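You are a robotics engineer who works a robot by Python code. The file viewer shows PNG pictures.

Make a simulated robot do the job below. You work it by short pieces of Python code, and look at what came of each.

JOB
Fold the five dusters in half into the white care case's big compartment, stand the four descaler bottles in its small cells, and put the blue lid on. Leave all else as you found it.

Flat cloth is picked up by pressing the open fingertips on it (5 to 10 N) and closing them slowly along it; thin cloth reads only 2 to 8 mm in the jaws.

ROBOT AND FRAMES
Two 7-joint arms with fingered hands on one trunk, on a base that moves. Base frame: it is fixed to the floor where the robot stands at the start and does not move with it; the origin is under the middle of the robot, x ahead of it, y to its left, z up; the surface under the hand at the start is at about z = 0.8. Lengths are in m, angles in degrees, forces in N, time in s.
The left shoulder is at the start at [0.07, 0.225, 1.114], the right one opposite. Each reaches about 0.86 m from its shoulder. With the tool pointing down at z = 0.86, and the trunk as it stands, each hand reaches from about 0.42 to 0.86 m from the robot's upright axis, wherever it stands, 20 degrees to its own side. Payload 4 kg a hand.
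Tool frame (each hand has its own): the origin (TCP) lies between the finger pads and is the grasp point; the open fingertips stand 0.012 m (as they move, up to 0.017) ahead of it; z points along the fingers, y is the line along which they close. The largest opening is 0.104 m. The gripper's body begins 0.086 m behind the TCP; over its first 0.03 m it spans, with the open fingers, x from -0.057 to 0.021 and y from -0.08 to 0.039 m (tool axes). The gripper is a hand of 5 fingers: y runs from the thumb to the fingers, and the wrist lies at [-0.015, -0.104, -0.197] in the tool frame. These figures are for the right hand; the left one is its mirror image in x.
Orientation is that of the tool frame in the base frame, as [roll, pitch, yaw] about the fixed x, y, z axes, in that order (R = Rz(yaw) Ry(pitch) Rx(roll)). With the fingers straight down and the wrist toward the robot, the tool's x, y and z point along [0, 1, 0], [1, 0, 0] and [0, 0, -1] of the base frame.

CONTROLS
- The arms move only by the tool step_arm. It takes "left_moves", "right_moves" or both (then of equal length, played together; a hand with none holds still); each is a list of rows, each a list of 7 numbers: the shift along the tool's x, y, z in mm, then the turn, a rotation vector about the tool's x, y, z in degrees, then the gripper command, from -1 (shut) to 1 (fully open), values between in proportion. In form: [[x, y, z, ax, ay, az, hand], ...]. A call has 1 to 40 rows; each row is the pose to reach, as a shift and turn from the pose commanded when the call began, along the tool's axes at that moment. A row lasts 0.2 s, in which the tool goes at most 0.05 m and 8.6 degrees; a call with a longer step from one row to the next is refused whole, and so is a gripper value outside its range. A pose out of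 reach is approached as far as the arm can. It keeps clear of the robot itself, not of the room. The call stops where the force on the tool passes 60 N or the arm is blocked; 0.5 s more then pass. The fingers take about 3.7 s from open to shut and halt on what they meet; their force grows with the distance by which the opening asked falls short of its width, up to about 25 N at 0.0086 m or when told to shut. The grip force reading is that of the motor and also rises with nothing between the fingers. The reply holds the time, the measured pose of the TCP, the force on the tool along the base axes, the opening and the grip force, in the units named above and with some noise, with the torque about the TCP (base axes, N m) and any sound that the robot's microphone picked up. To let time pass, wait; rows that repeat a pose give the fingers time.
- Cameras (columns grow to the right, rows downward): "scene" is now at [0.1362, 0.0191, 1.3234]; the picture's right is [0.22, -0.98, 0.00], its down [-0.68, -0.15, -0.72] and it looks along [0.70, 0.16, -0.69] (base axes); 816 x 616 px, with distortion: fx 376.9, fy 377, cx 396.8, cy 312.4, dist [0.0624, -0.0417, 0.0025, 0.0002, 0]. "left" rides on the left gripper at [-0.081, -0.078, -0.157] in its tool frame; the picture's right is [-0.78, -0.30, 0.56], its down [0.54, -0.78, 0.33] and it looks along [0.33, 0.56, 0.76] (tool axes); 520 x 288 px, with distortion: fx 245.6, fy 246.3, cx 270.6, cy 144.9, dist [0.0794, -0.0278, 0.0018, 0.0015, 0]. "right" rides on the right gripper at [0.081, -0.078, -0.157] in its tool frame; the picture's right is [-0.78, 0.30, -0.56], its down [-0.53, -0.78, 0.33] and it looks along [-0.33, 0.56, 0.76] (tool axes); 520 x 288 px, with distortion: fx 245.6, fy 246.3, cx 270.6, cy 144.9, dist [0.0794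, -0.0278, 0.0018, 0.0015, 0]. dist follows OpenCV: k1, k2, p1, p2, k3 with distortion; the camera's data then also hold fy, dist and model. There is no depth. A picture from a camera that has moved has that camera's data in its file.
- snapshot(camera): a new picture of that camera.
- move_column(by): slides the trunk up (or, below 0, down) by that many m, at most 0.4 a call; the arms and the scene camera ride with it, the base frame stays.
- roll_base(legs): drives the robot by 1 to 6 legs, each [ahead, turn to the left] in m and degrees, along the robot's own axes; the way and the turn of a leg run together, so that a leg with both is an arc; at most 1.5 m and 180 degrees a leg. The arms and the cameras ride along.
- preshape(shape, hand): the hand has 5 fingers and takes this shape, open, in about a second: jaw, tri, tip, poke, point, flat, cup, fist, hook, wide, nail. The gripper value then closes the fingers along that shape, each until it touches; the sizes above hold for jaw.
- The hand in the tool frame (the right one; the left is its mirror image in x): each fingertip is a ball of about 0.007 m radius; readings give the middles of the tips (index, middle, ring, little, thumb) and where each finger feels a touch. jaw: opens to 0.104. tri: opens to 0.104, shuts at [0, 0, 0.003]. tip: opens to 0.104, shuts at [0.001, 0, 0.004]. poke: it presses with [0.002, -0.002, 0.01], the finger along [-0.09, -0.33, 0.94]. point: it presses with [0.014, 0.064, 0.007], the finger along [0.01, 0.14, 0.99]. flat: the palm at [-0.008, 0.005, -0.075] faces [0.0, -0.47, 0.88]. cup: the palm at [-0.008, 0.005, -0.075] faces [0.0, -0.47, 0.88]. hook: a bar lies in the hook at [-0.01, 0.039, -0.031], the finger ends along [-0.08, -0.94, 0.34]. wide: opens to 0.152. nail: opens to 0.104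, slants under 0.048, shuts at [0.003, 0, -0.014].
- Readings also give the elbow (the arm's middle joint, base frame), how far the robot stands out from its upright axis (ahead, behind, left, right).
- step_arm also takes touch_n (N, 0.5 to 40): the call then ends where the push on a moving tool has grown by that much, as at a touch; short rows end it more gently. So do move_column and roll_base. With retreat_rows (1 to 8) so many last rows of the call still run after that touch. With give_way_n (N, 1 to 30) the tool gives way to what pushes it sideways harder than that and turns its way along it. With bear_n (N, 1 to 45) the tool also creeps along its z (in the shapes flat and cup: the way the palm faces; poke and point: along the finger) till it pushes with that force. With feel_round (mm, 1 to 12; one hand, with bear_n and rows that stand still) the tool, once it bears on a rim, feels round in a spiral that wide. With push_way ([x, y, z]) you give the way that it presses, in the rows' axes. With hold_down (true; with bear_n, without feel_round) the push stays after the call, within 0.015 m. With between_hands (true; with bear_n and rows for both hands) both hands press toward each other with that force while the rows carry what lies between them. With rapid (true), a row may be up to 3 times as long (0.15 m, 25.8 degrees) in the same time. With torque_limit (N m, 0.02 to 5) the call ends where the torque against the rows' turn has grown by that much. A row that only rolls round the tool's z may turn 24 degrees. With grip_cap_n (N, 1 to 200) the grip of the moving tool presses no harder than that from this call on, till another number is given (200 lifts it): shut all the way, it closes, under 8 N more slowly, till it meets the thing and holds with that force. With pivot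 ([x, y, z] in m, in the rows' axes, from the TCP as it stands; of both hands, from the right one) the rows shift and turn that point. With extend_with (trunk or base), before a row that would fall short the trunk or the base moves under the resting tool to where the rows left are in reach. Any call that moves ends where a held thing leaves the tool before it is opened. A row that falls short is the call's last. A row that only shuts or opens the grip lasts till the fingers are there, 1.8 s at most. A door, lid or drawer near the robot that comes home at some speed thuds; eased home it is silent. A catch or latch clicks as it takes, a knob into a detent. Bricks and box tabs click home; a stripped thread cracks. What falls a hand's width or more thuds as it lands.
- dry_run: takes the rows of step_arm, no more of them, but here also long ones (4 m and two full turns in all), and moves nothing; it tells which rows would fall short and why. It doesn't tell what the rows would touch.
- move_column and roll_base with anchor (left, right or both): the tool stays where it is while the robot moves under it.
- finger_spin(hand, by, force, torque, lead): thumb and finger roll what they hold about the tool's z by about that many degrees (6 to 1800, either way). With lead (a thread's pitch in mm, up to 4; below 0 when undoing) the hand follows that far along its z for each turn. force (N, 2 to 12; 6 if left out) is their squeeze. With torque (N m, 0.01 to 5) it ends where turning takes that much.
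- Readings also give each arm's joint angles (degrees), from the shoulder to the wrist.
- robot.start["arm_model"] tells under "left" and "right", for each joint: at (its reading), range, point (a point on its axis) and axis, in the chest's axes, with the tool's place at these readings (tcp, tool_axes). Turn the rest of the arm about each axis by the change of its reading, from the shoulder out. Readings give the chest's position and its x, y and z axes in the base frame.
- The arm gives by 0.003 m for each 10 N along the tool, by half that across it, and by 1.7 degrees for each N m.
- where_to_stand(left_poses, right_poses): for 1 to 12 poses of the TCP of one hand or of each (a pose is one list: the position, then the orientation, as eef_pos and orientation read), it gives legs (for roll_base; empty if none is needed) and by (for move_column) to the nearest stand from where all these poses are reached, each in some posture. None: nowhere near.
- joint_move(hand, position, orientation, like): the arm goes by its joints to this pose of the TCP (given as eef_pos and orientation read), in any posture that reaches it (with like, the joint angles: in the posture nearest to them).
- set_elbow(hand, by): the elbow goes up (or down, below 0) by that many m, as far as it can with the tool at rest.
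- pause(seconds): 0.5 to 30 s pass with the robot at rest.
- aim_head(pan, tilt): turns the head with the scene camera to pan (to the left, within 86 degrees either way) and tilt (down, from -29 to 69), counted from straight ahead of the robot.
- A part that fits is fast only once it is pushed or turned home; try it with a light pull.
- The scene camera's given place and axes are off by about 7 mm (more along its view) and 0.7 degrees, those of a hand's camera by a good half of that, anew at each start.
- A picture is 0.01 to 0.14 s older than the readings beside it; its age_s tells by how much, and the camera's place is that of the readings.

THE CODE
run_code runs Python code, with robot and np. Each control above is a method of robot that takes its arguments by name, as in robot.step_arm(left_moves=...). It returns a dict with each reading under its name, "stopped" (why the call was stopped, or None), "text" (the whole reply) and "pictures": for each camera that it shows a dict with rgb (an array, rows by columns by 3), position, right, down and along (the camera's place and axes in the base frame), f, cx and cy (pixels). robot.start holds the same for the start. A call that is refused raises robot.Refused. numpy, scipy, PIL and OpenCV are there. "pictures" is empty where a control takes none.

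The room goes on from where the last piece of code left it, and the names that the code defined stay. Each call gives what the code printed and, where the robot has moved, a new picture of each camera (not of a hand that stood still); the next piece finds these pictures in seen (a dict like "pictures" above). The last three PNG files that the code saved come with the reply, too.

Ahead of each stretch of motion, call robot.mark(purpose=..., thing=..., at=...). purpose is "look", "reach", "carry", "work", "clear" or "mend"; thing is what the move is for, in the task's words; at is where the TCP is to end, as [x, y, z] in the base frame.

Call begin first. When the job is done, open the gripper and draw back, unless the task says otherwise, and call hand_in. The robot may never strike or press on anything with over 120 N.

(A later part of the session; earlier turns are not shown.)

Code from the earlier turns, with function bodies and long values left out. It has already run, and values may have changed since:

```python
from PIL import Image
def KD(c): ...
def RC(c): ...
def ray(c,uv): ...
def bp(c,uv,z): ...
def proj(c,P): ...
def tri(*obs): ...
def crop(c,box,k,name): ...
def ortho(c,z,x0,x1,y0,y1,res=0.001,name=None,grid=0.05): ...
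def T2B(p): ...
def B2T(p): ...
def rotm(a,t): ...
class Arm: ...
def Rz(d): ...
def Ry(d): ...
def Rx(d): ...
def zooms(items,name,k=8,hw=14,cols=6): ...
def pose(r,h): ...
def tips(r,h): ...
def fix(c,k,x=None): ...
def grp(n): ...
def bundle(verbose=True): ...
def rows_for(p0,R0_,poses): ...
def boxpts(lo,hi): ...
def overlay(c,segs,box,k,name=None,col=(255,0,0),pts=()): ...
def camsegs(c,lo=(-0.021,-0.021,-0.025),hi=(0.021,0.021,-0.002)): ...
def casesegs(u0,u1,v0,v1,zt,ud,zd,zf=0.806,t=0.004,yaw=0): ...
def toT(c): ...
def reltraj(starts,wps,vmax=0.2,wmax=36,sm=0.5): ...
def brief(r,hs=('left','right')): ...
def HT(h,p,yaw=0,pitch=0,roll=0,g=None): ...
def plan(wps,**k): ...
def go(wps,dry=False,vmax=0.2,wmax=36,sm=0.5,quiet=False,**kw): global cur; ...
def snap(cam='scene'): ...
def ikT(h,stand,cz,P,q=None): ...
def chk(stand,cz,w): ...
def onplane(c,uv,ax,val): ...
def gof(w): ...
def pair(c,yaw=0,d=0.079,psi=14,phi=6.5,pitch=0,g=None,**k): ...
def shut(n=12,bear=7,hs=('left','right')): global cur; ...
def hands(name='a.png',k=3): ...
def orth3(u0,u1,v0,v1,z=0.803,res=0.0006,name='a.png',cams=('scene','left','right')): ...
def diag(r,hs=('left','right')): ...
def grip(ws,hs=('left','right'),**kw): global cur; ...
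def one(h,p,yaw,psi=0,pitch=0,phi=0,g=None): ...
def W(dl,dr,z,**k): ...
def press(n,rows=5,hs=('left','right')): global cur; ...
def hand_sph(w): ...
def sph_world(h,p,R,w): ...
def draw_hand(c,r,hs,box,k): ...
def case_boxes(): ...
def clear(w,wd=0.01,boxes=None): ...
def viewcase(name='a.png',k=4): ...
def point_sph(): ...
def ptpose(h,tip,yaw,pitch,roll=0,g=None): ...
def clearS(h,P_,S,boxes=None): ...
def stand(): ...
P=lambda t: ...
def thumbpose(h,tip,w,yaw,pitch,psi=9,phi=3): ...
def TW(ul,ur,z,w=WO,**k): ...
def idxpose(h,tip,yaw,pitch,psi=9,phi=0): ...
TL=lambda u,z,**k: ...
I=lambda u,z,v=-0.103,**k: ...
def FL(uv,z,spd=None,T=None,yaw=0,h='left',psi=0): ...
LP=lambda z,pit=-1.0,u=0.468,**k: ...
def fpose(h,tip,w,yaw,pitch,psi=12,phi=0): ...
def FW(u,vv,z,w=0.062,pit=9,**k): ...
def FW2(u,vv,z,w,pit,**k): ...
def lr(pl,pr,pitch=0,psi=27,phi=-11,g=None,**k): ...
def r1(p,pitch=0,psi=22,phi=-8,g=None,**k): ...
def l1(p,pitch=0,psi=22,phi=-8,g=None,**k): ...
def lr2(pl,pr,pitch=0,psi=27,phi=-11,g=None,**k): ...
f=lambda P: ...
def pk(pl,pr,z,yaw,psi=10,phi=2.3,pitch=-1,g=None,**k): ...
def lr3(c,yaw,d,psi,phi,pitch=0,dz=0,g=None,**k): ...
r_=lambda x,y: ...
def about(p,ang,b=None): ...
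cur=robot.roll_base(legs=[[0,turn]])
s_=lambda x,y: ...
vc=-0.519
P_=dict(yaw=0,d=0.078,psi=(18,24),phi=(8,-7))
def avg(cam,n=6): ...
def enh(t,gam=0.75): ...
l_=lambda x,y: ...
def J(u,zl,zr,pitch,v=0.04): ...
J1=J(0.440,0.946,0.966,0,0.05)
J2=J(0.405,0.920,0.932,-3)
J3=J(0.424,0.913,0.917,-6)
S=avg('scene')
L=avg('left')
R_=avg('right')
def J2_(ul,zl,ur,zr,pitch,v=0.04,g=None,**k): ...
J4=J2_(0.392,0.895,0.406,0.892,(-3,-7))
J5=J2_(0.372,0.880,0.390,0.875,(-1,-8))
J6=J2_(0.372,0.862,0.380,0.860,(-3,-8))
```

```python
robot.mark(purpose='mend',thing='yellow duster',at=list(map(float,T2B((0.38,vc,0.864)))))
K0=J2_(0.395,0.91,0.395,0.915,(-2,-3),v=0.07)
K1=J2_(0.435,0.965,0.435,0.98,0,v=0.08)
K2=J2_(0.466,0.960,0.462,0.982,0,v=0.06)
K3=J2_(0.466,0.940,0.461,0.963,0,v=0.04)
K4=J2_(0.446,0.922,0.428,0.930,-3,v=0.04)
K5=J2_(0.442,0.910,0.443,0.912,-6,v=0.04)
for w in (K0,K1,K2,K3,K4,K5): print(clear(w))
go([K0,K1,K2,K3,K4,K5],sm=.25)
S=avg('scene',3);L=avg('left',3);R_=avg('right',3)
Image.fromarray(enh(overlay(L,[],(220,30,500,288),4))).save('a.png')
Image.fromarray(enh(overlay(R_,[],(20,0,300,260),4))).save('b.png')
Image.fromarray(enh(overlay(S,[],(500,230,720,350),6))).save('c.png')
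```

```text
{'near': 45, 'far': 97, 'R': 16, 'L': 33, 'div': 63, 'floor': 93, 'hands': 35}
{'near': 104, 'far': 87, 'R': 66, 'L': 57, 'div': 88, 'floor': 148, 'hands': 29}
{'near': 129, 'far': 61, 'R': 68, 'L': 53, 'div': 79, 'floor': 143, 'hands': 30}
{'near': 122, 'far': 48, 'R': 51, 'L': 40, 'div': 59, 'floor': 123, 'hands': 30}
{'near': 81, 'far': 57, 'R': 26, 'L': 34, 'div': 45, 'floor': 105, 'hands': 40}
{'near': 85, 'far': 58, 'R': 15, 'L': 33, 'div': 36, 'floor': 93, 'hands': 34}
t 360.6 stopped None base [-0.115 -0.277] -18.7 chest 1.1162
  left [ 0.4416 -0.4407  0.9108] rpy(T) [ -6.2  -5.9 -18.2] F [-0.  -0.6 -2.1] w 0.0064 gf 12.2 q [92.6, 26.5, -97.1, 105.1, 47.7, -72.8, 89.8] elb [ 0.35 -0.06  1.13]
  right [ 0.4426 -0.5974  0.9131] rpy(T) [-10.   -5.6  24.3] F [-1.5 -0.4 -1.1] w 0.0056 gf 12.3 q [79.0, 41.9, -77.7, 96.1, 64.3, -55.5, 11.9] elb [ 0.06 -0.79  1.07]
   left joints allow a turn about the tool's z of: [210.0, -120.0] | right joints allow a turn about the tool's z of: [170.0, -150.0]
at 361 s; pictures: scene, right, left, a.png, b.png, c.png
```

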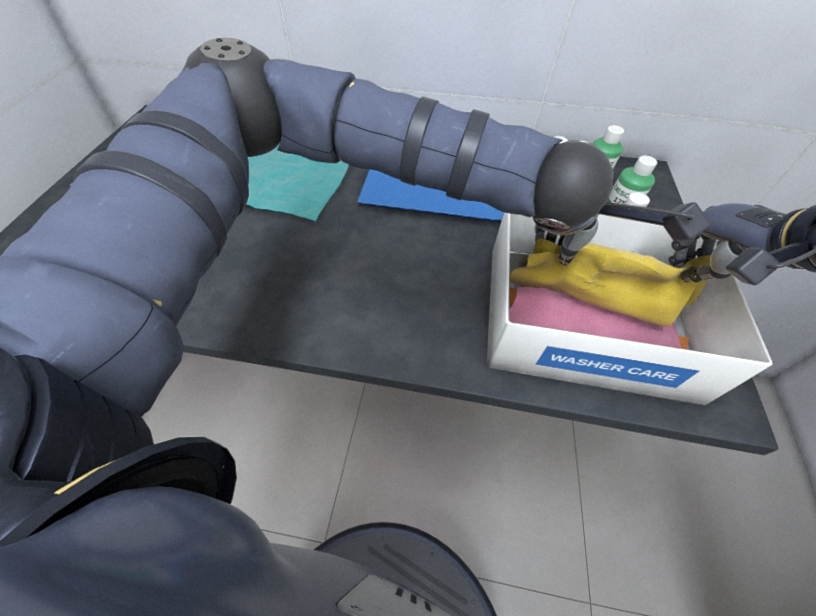

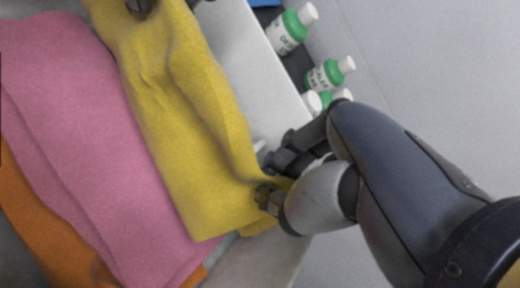

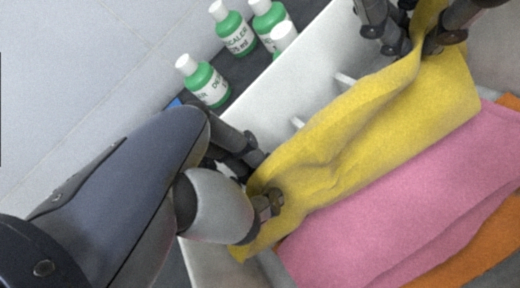

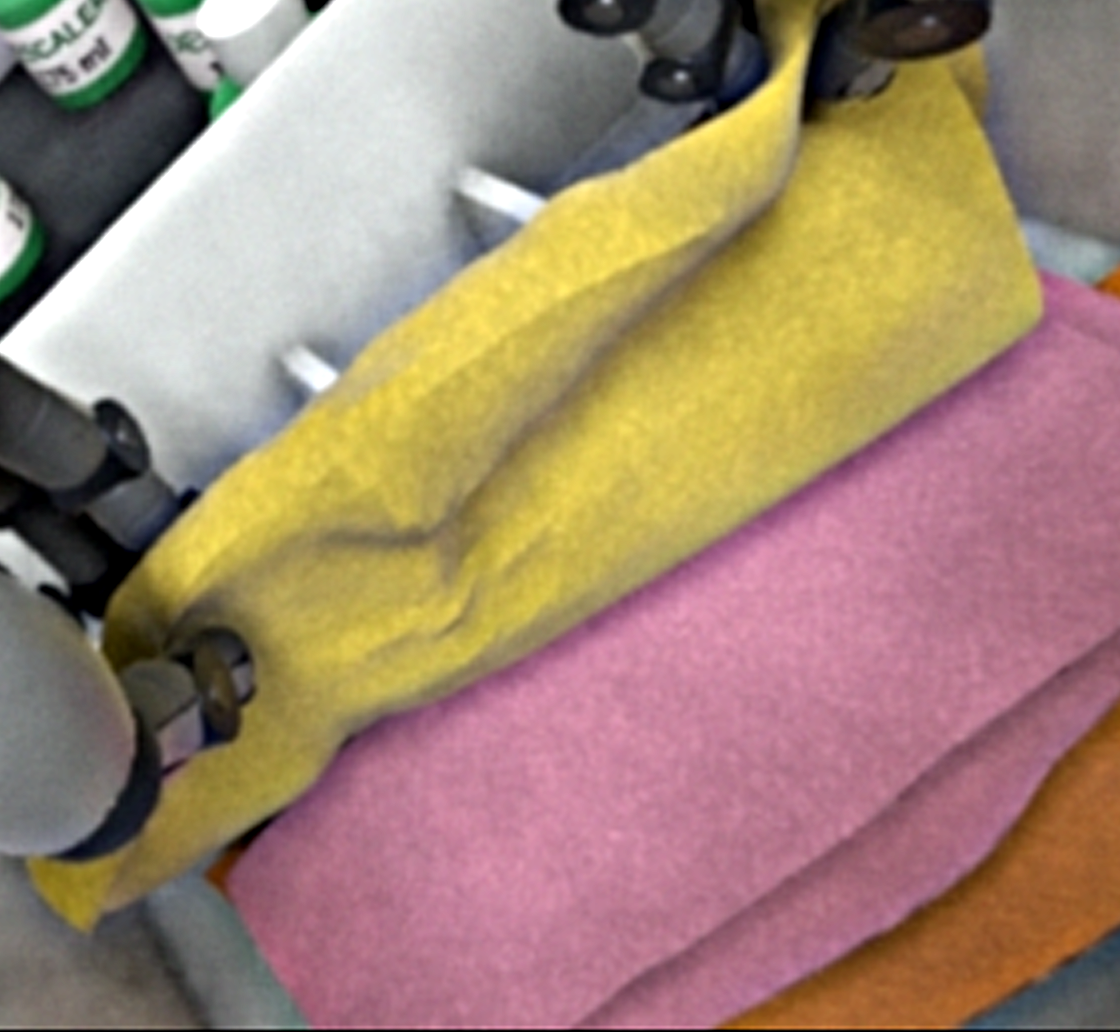

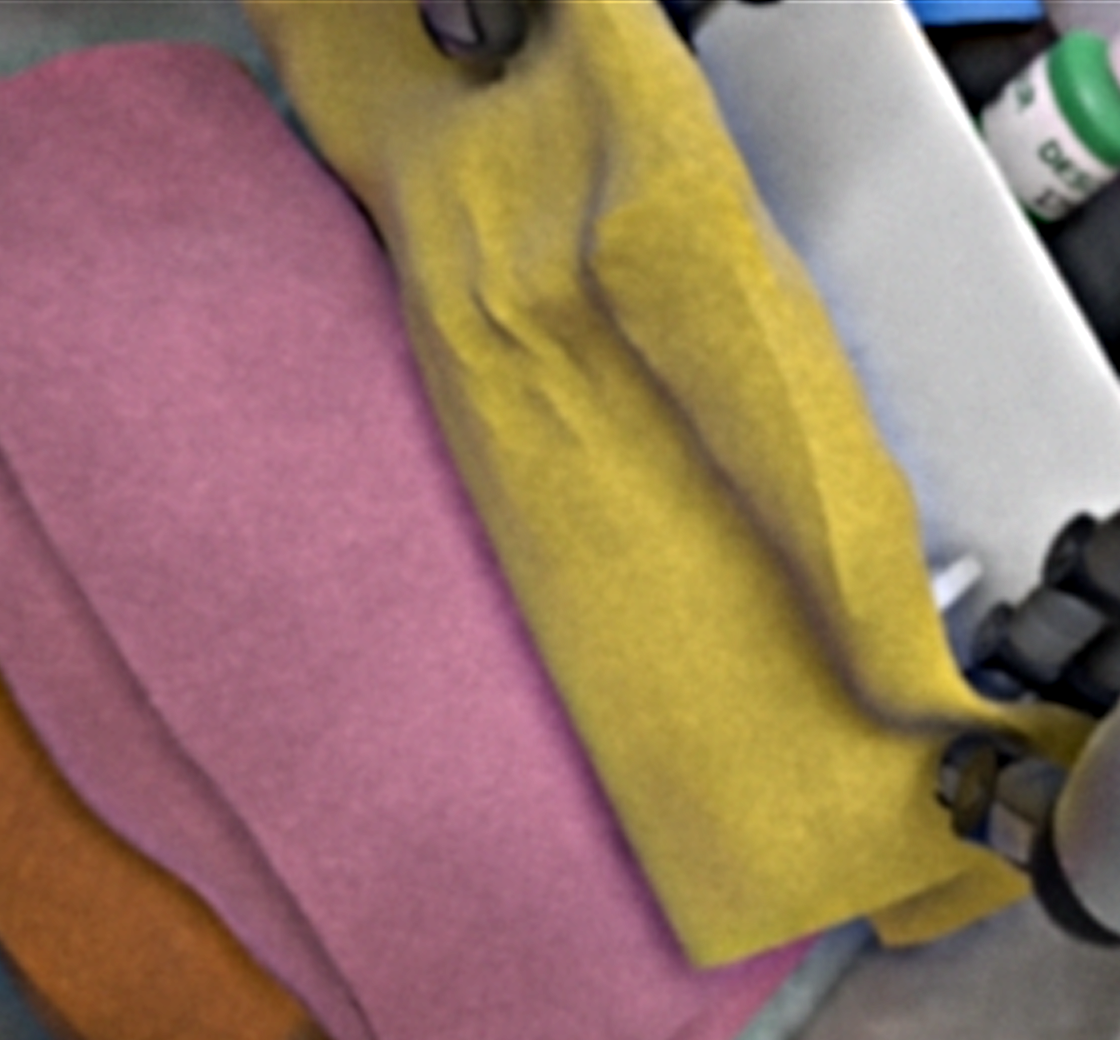

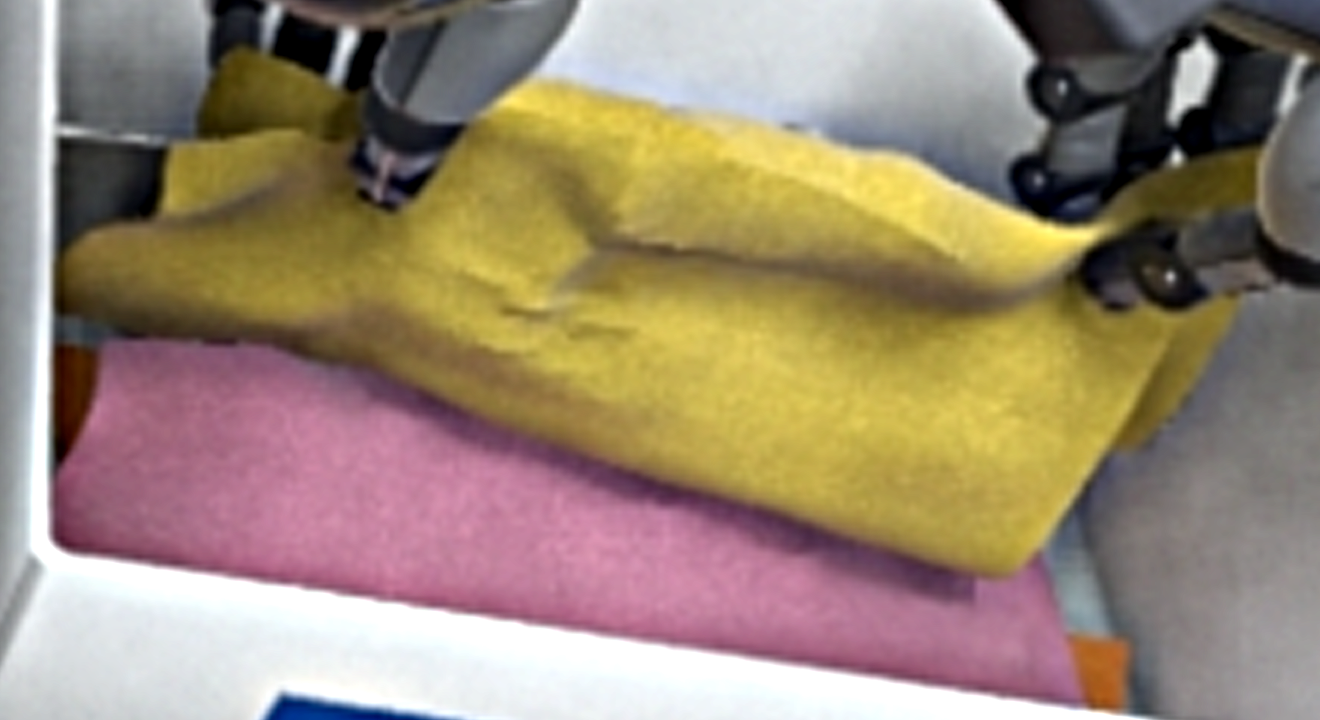

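```python
robot.mark(purpose='work',thing='yellow duster',at=list(map(float,T2B((0.38,vc,0.864)))))
K6=J2_(0.436,0.898,0.440,0.900,-8);K7=J2_(0.405,0.882,0.410,0.884,-9);K8=J2_(0.380,0.864,0.384,0.863,(-7,-9))
for w in (K6,K7,K8): print(clear(w),clear(w,0.03))
go([K6,K7,K8],sm=.25)
S=avg('scene',3);L=avg('left',3);R_=avg('right',3)
Image.fromarray(enh(overlay(L,[],(220,0,500,288),4))).save('a.png')
Image.fromarray(enh(overlay(S,[],(500,250,740,360),6))).save('c.png')
```

```text
{'near': 75, 'far': 60, 'R': 12, 'L': 33, 'div': 30, 'floor': 80, 'hands': 33} {'near': 72, 'far': 57, 'R': 16, 'L': 36, 'div': 25, 'floor': 79, 'hands': 33}
{'near': 41, 'far': 88, 'R': 12, 'L': 33, 'div': 41, 'floor': 64, 'hands': 32} {'near': 37, 'far': 85, 'R': 16, 'L': 35, 'div': 36, 'floor': 63, 'hands': 32}
{'near': 15, 'far': 112, 'R': 12, 'L': 26, 'div': 53, 'floor': 45, 'hands': 37} {'near': 13, 'far': 108, 'R': 16, 'L': 26, 'div': 48, 'floor': 44, 'hands': 37}
t 363.6 stopped None base [-0.115 -0.277] -18.7 chest 1.1161
  left [ 0.3798 -0.4412  0.8634] rpy(T) [ -5.8  -6.7 -18. ] F [-0.2 -1.5 -2.8] w 0.0064 gf 12.4 q [87.4, 23.9, -100.5, 114.0, 38.4, -79.5, 101.3] elb [ 0.35 -0.07  1.1 ]
  right [ 0.3842 -0.5968  0.862 ] rpy(T) [-10.4  -8.5  24.3] F [-0.9 -0.4 -0.6] w 0.0056 gf 11.8 q [69.9, 51.2, -78.2, 109.9, 52.4, -49.6, 20.6] elb [ 0.   -0.81  1.04]
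   left joints allow a turn about the tool's z of: [60.0, -90.0] | right joints allow a turn about the tool's z of: [90.0, -190.0]
at 365 s; pictures: scene, right, left, a.png, c.png
```

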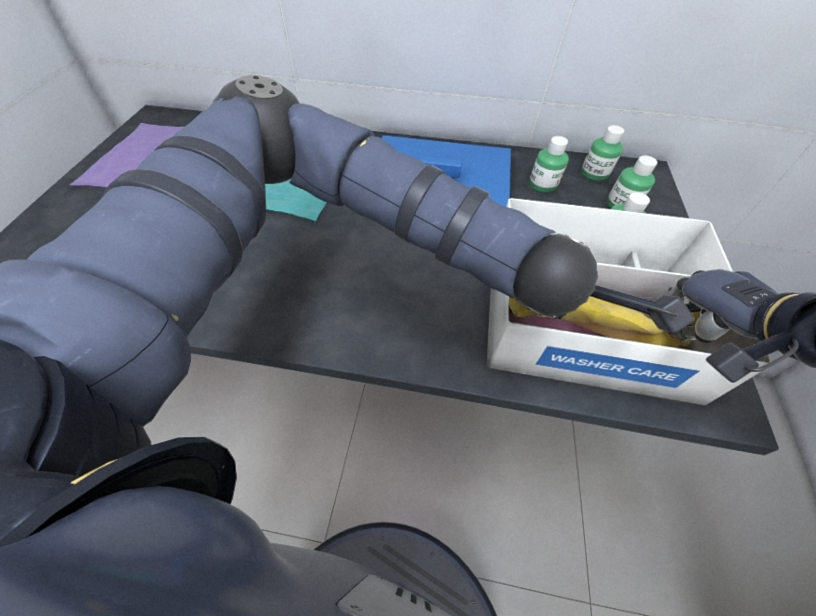

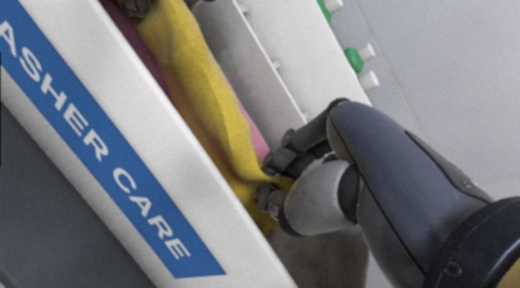

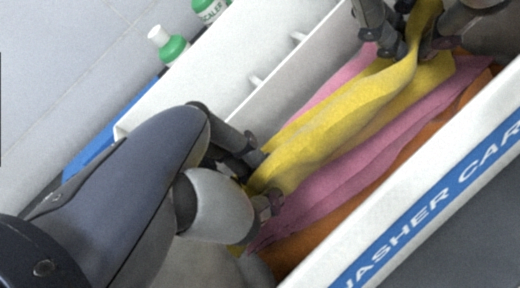

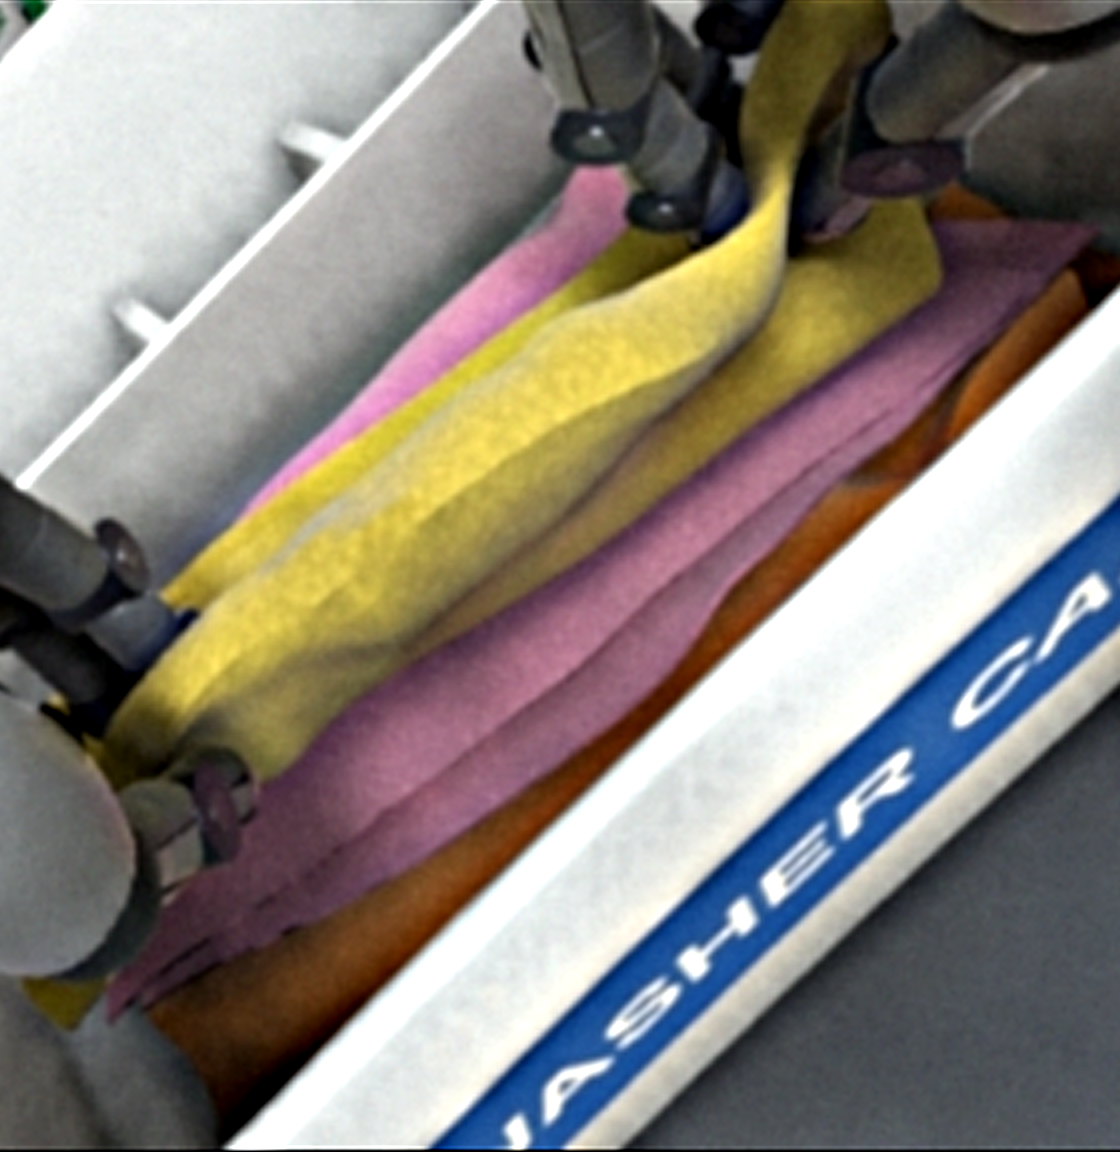

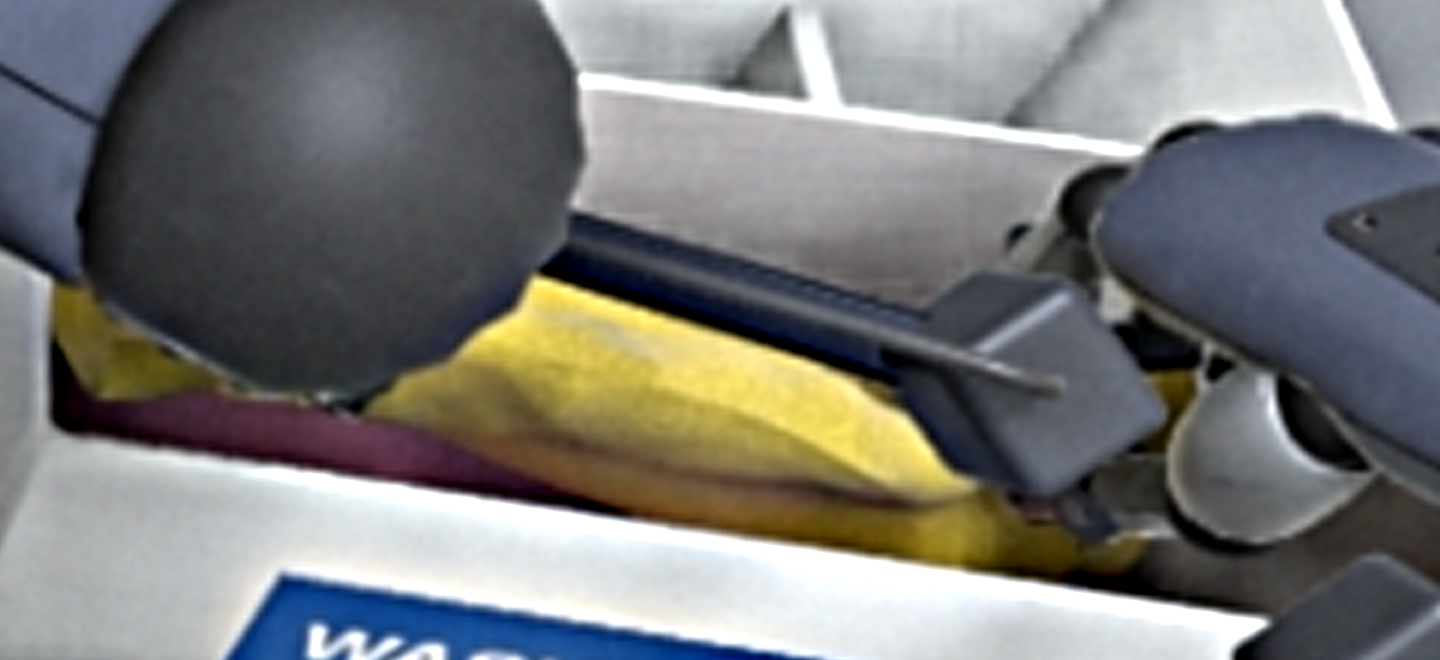

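```python
g=gof(0.028)
X0=J2_(0.380,0.865,0.384,0.864,(-6,-8),g=g,T=1.0)
X1=J2_(0.364,0.885,0.366,0.882,(2,2),g=g,v=0.04)
X2=J2_(0.362,0.92,0.364,0.92,(3,3),g=g,v=0.07)
X3=J2_(0.42,1.0,0.42,1.0,0,g=gof(0.04),v=0.15)
for w in (X0,X1,X2,X3): print(clear(w,0.028))
robot.mark(purpose='clear',thing='yellow duster',at=list(map(float,T2B((0.42,vc,1.0)))))
go([X0,X1,X2,X3],sm=.25)
orth3(0.30,0.50,-0.67,-0.35,z=0.845,res=0.0005,name='c.png',cams=('left','right'))
viewcase('a.png',4);hands('b.png',2)
```

```text
{'near': 14, 'far': 108, 'R': 16, 'L': 26, 'div': 48, 'floor': 45, 'hands': 37}
{'near': 7, 'far': 118, 'R': 16, 'L': 33, 'div': 66, 'floor': 64, 'hands': 35}
{'near': 15, 'far': 125, 'R': 20, 'L': 36, 'div': 86, 'floor': 101, 'hands': 34}
{'near': 110, 'far': 118, 'R': 83, 'L': 87, 'div': 123, 'floor': 183, 'hands': 35}
t 368.9 stopped None base [-0.115 -0.277] -18.7 chest 1.1158
  left [ 0.4203 -0.4406  1.0003] rpy(T) [ -8.2  -0.2 -18. ] F [ 0.5  0.3 -1.7] w 0.0388 gf 0.1 q [99.0, 26.5, -87.1, 104.0, 64.1, -80.4, 82.9] elb [ 0.35 -0.06  1.16]
  right [ 0.4204 -0.5963  1.0007] rpy(T) [-6.9  0.4 24. ] F [-1.  -0.9 -2.5] w 0.0404 gf 0.0 q [88.3, 40.3, -73.0, 94.2, 77.0, -71.0, 9.2] elb [ 0.07 -0.78  1.11]
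   left joints allow a turn about the tool's z of: [170.0, -140.0] | right joints allow a turn about the tool's z of: [180.0, -100.0]
at 369 s; pictures: scene, right, left, c.png, a.png, b.png
```

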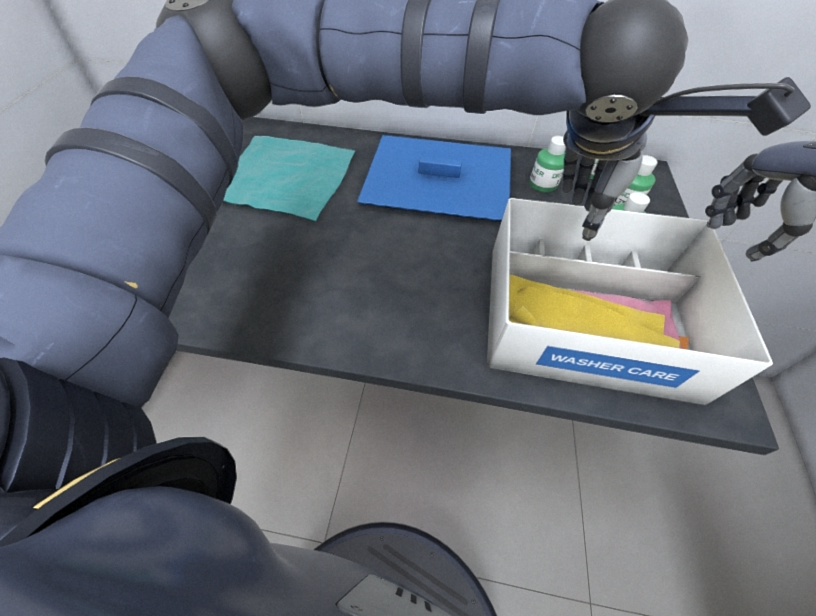

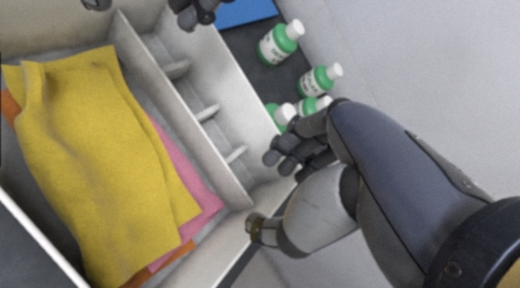

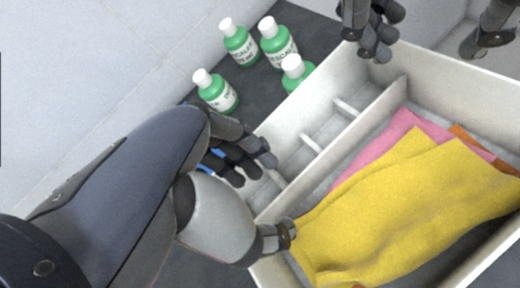

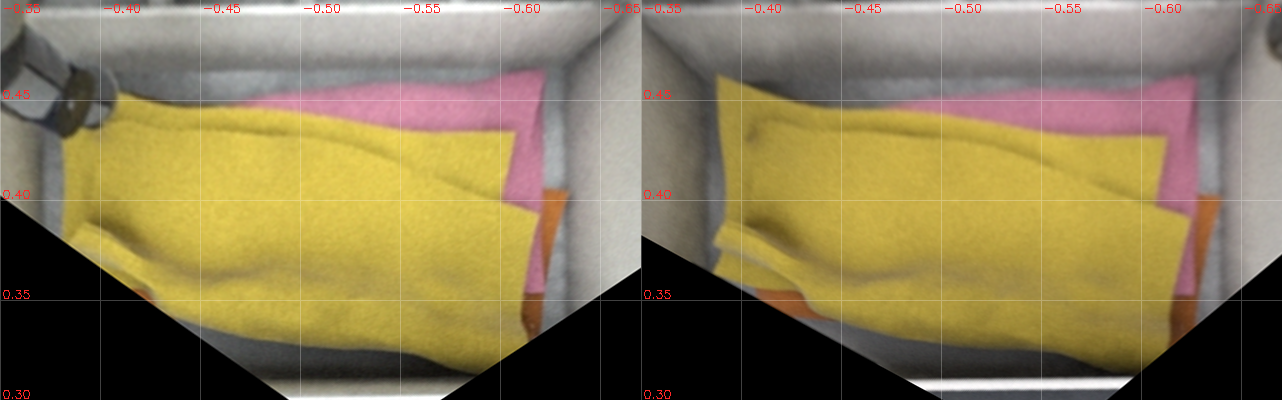

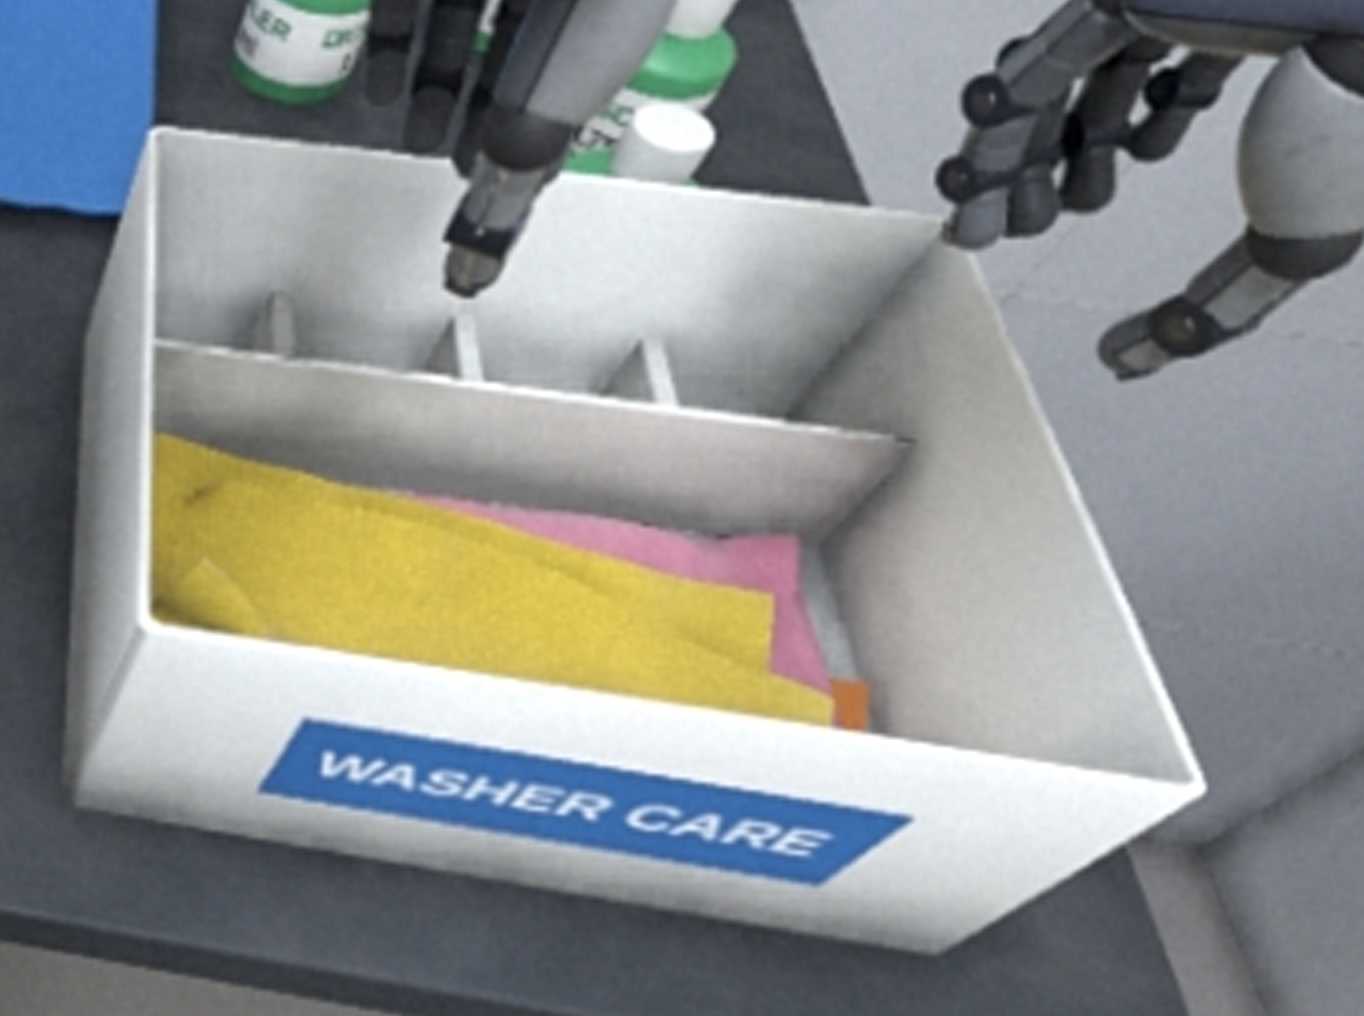

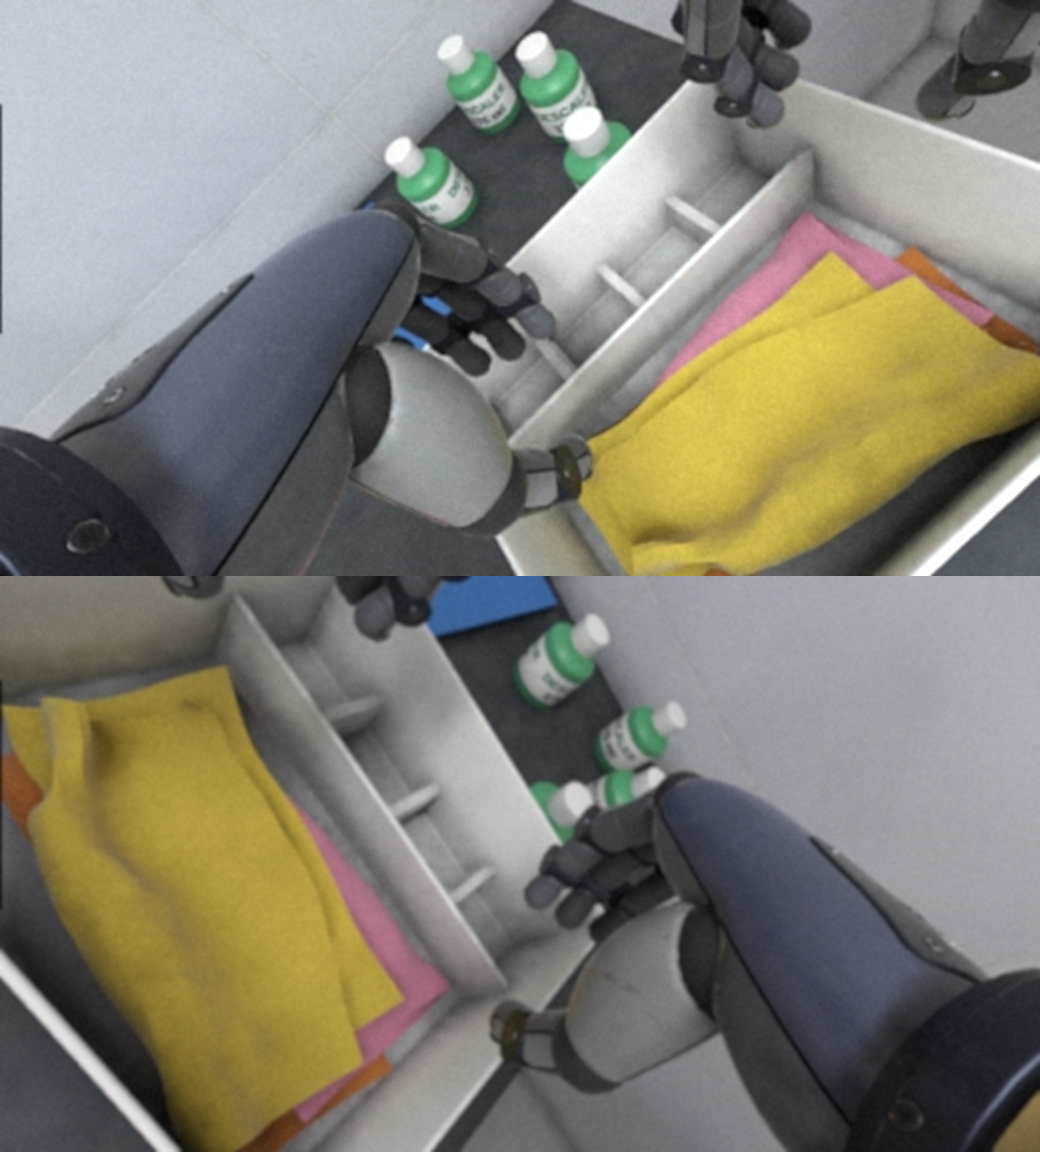

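```python
g=gof(0.014)
Lk=one('left',(0.42,-0.42,1.0),0,psi=18,phi=8,pitch=0,g=gof(0.05))
def r2(p,**k):
    w=r1(p,pitch=6,psi=14,phi=-4,g=g,**k);w['left']=Lk;return w
Q0=r2((0.378,-0.590,0.90));Q1=r2((0.372,-0.590,0.855),v=0.08);Q2=r2((0.372,-0.590,0.834),v=0.03)
for w in (Q0,Q1,Q2): print(clear(w,0.014))
robot.mark(purpose='work',thing='yellow duster',at=list(map(float,T2B((0.40,-0.59,0.834)))))
go([Q0,Q1,Q2],sm=.3);diag(cur,('right',))
hands('b.png',2)
```

```text
{'near': 27, 'far': 111, 'R': 14, 'L': 79, 'div': 69, 'floor': 82, 'hands': 87}
{'near': 16, 'far': 115, 'R': 14, 'L': 79, 'div': 51, 'floor': 37, 'hands': 124}
{'near': 16, 'far': 115, 'R': 13, 'L': 79, 'div': 46, 'floor': 16, 'hands': 126}
t 371.3 stopped None base [-0.115 -0.277] -18.7 chest 1.1156
  left [ 0.4199 -0.4203  1.0003] rpy(T) [ -7.7   0.  -18. ] F [-0.7 -2.1 -0.6] w 0.0488 gf 0.1 q [99.9, 29.8, -87.8, 106.8, 65.2, -80.2, 82.5] elb [ 0.35 -0.04  1.17]
  right [ 0.3727 -0.5899  0.8334] rpy(T) [-2.8  5.6 13.9] F [ 0.1 -0.4 -0.5] w 0.0136 gf 0.0 q [73.5, 44.5, -81.5, 102.7, 61.2, -62.4, 28.0] elb [ 0.04 -0.79  1.05]
   left joints allow a turn about the tool's z of: [200.0, -130.0] | right joints allow a turn about the tool's z of: [160.0, -170.0]
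   right z 0.8334 w 0.0136 gf 0.0 Ftool [-0.4 -0.   0.5] Mtool [-0.17  0.12 -0.32] tip z [0.828  0.8289 0.8338 0.8452 0.8314] y [ 0.0141  0.0153  0.015   0.0168 -0.0154] None
at 371 s; pictures: scene, right, left, b.png
```

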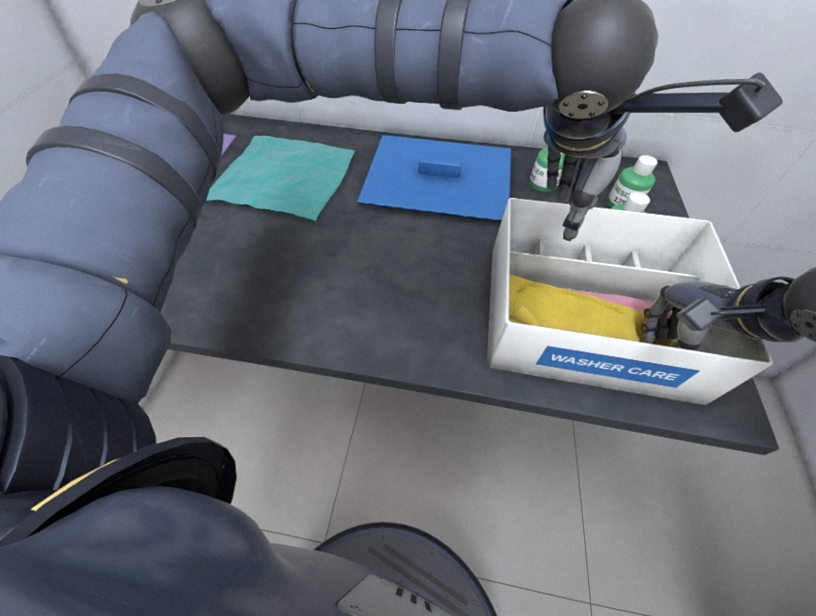

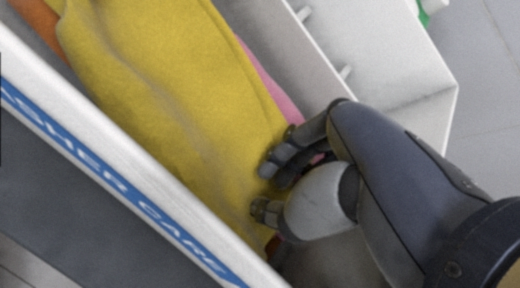

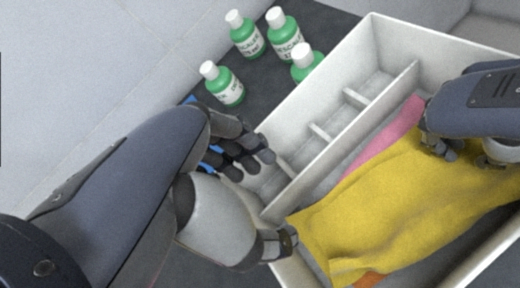

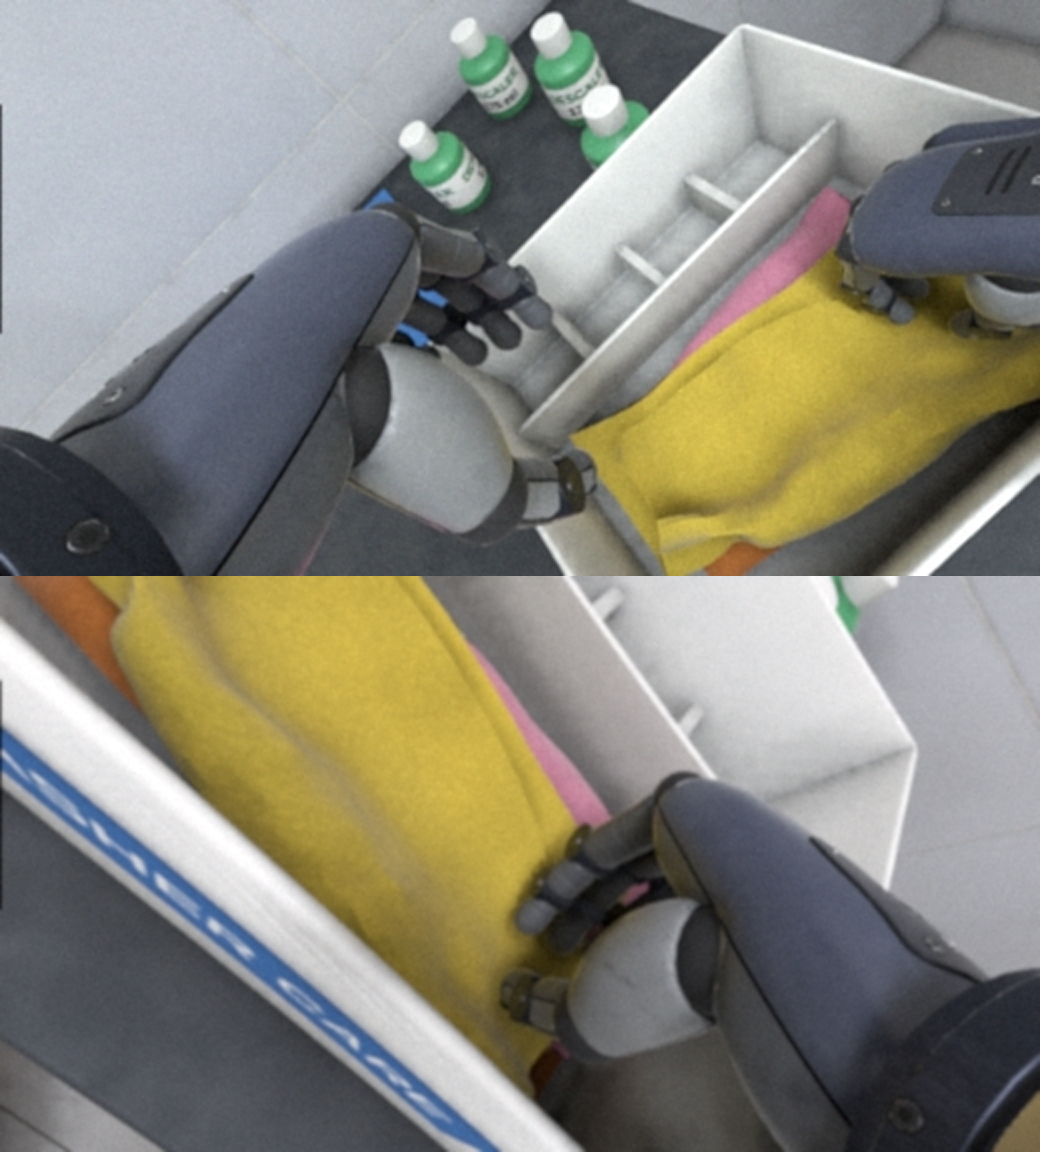

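```python
Q3=r2((0.374,-0.590,0.8305),v=0.02);Q4=r2((0.400,-0.590,0.8305),v=0.03);Q5=r2((0.402,-0.590,0.87),v=0.06)
go([Q3,Q4],sm=.2);diag(cur,('right',))
Q6=r1((0.42,-0.592,0.99),pitch=0,psi=20,phi=-4,g=gof(0.05),v=0.16);Q6['left']=Lk
robot.mark(purpose='clear',thing='yellow duster',at=list(map(float,Q6['right'][0])))
go([Q5,Q6],sm=.3)
orth3(0.30,0.50,-0.67,-0.35,z=0.84,res=0.0005,name='c.png',cams=('left','right'))
hands('b.png',2)
```

```text
t 373.0 stopped None base [-0.115 -0.277] -18.7 chest 1.1156
  left [ 0.4201 -0.4195  0.9999] rpy(T) [ -7.8   0.  -18. ] F [-0.6 -1.8 -0.9] w 0.0488 gf 0.1 q [99.8, 29.9, -87.8, 106.9, 65.1, -80.2, 82.5] elb [ 0.35 -0.04  1.17]
  right [ 0.3996 -0.5905  0.8301] rpy(T) [-2.3  5.7 14. ] F [-1.2 -0.6 -0.8] w 0.0136 gf 0.0 q [73.6, 40.8, -81.0, 96.0, 62.8, -61.3, 24.7] elb [ 0.06 -0.78  1.04]
   left joints allow a turn about the tool's z of: [200.0, -130.0] | right joints allow a turn about the tool's z of: [110.0, -120.0]
   right z 0.8301 w 0.0136 gf 0.0 Ftool [-0.3 -1.2  0.9] Mtool [-0.38  0.16 -0.26] tip z [0.8248 0.8255 0.8302 0.8415 0.8281] y [ 0.0141  0.0153  0.015   0.0168 -0.0154] None
t 375.3 stopped None base [-0.115 -0.277] -18.7 chest 1.1155
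  left [ 0.4203 -0.4199  0.9999] rpy(T) [ -8.2  -0.2 -18. ] F [-0.8 -1.4 -0.5] w 0.0488 gf 0.1 q [99.7, 30.1, -87.7, 107.1, 64.8, -79.9, 82.7] elb [ 0.35 -0.04  1.17]
  right [ 0.4202 -0.5912  0.9901] rpy(T) [-3.8  0.3 20.3] F [ 0.7 -0.1 -1. ] w 0.0464 gf 0.1 q [88.1, 40.5, -74.6, 94.4, 77.0, -69.5, 14.3] elb [ 0.07 -0.79  1.11]
   left joints allow a turn about the tool's z of: [200.0, -130.0] | right joints allow a turn about the tool's z of: [170.0, -100.0]
at 375 s; pictures: scene, right, c.png, b.png
```

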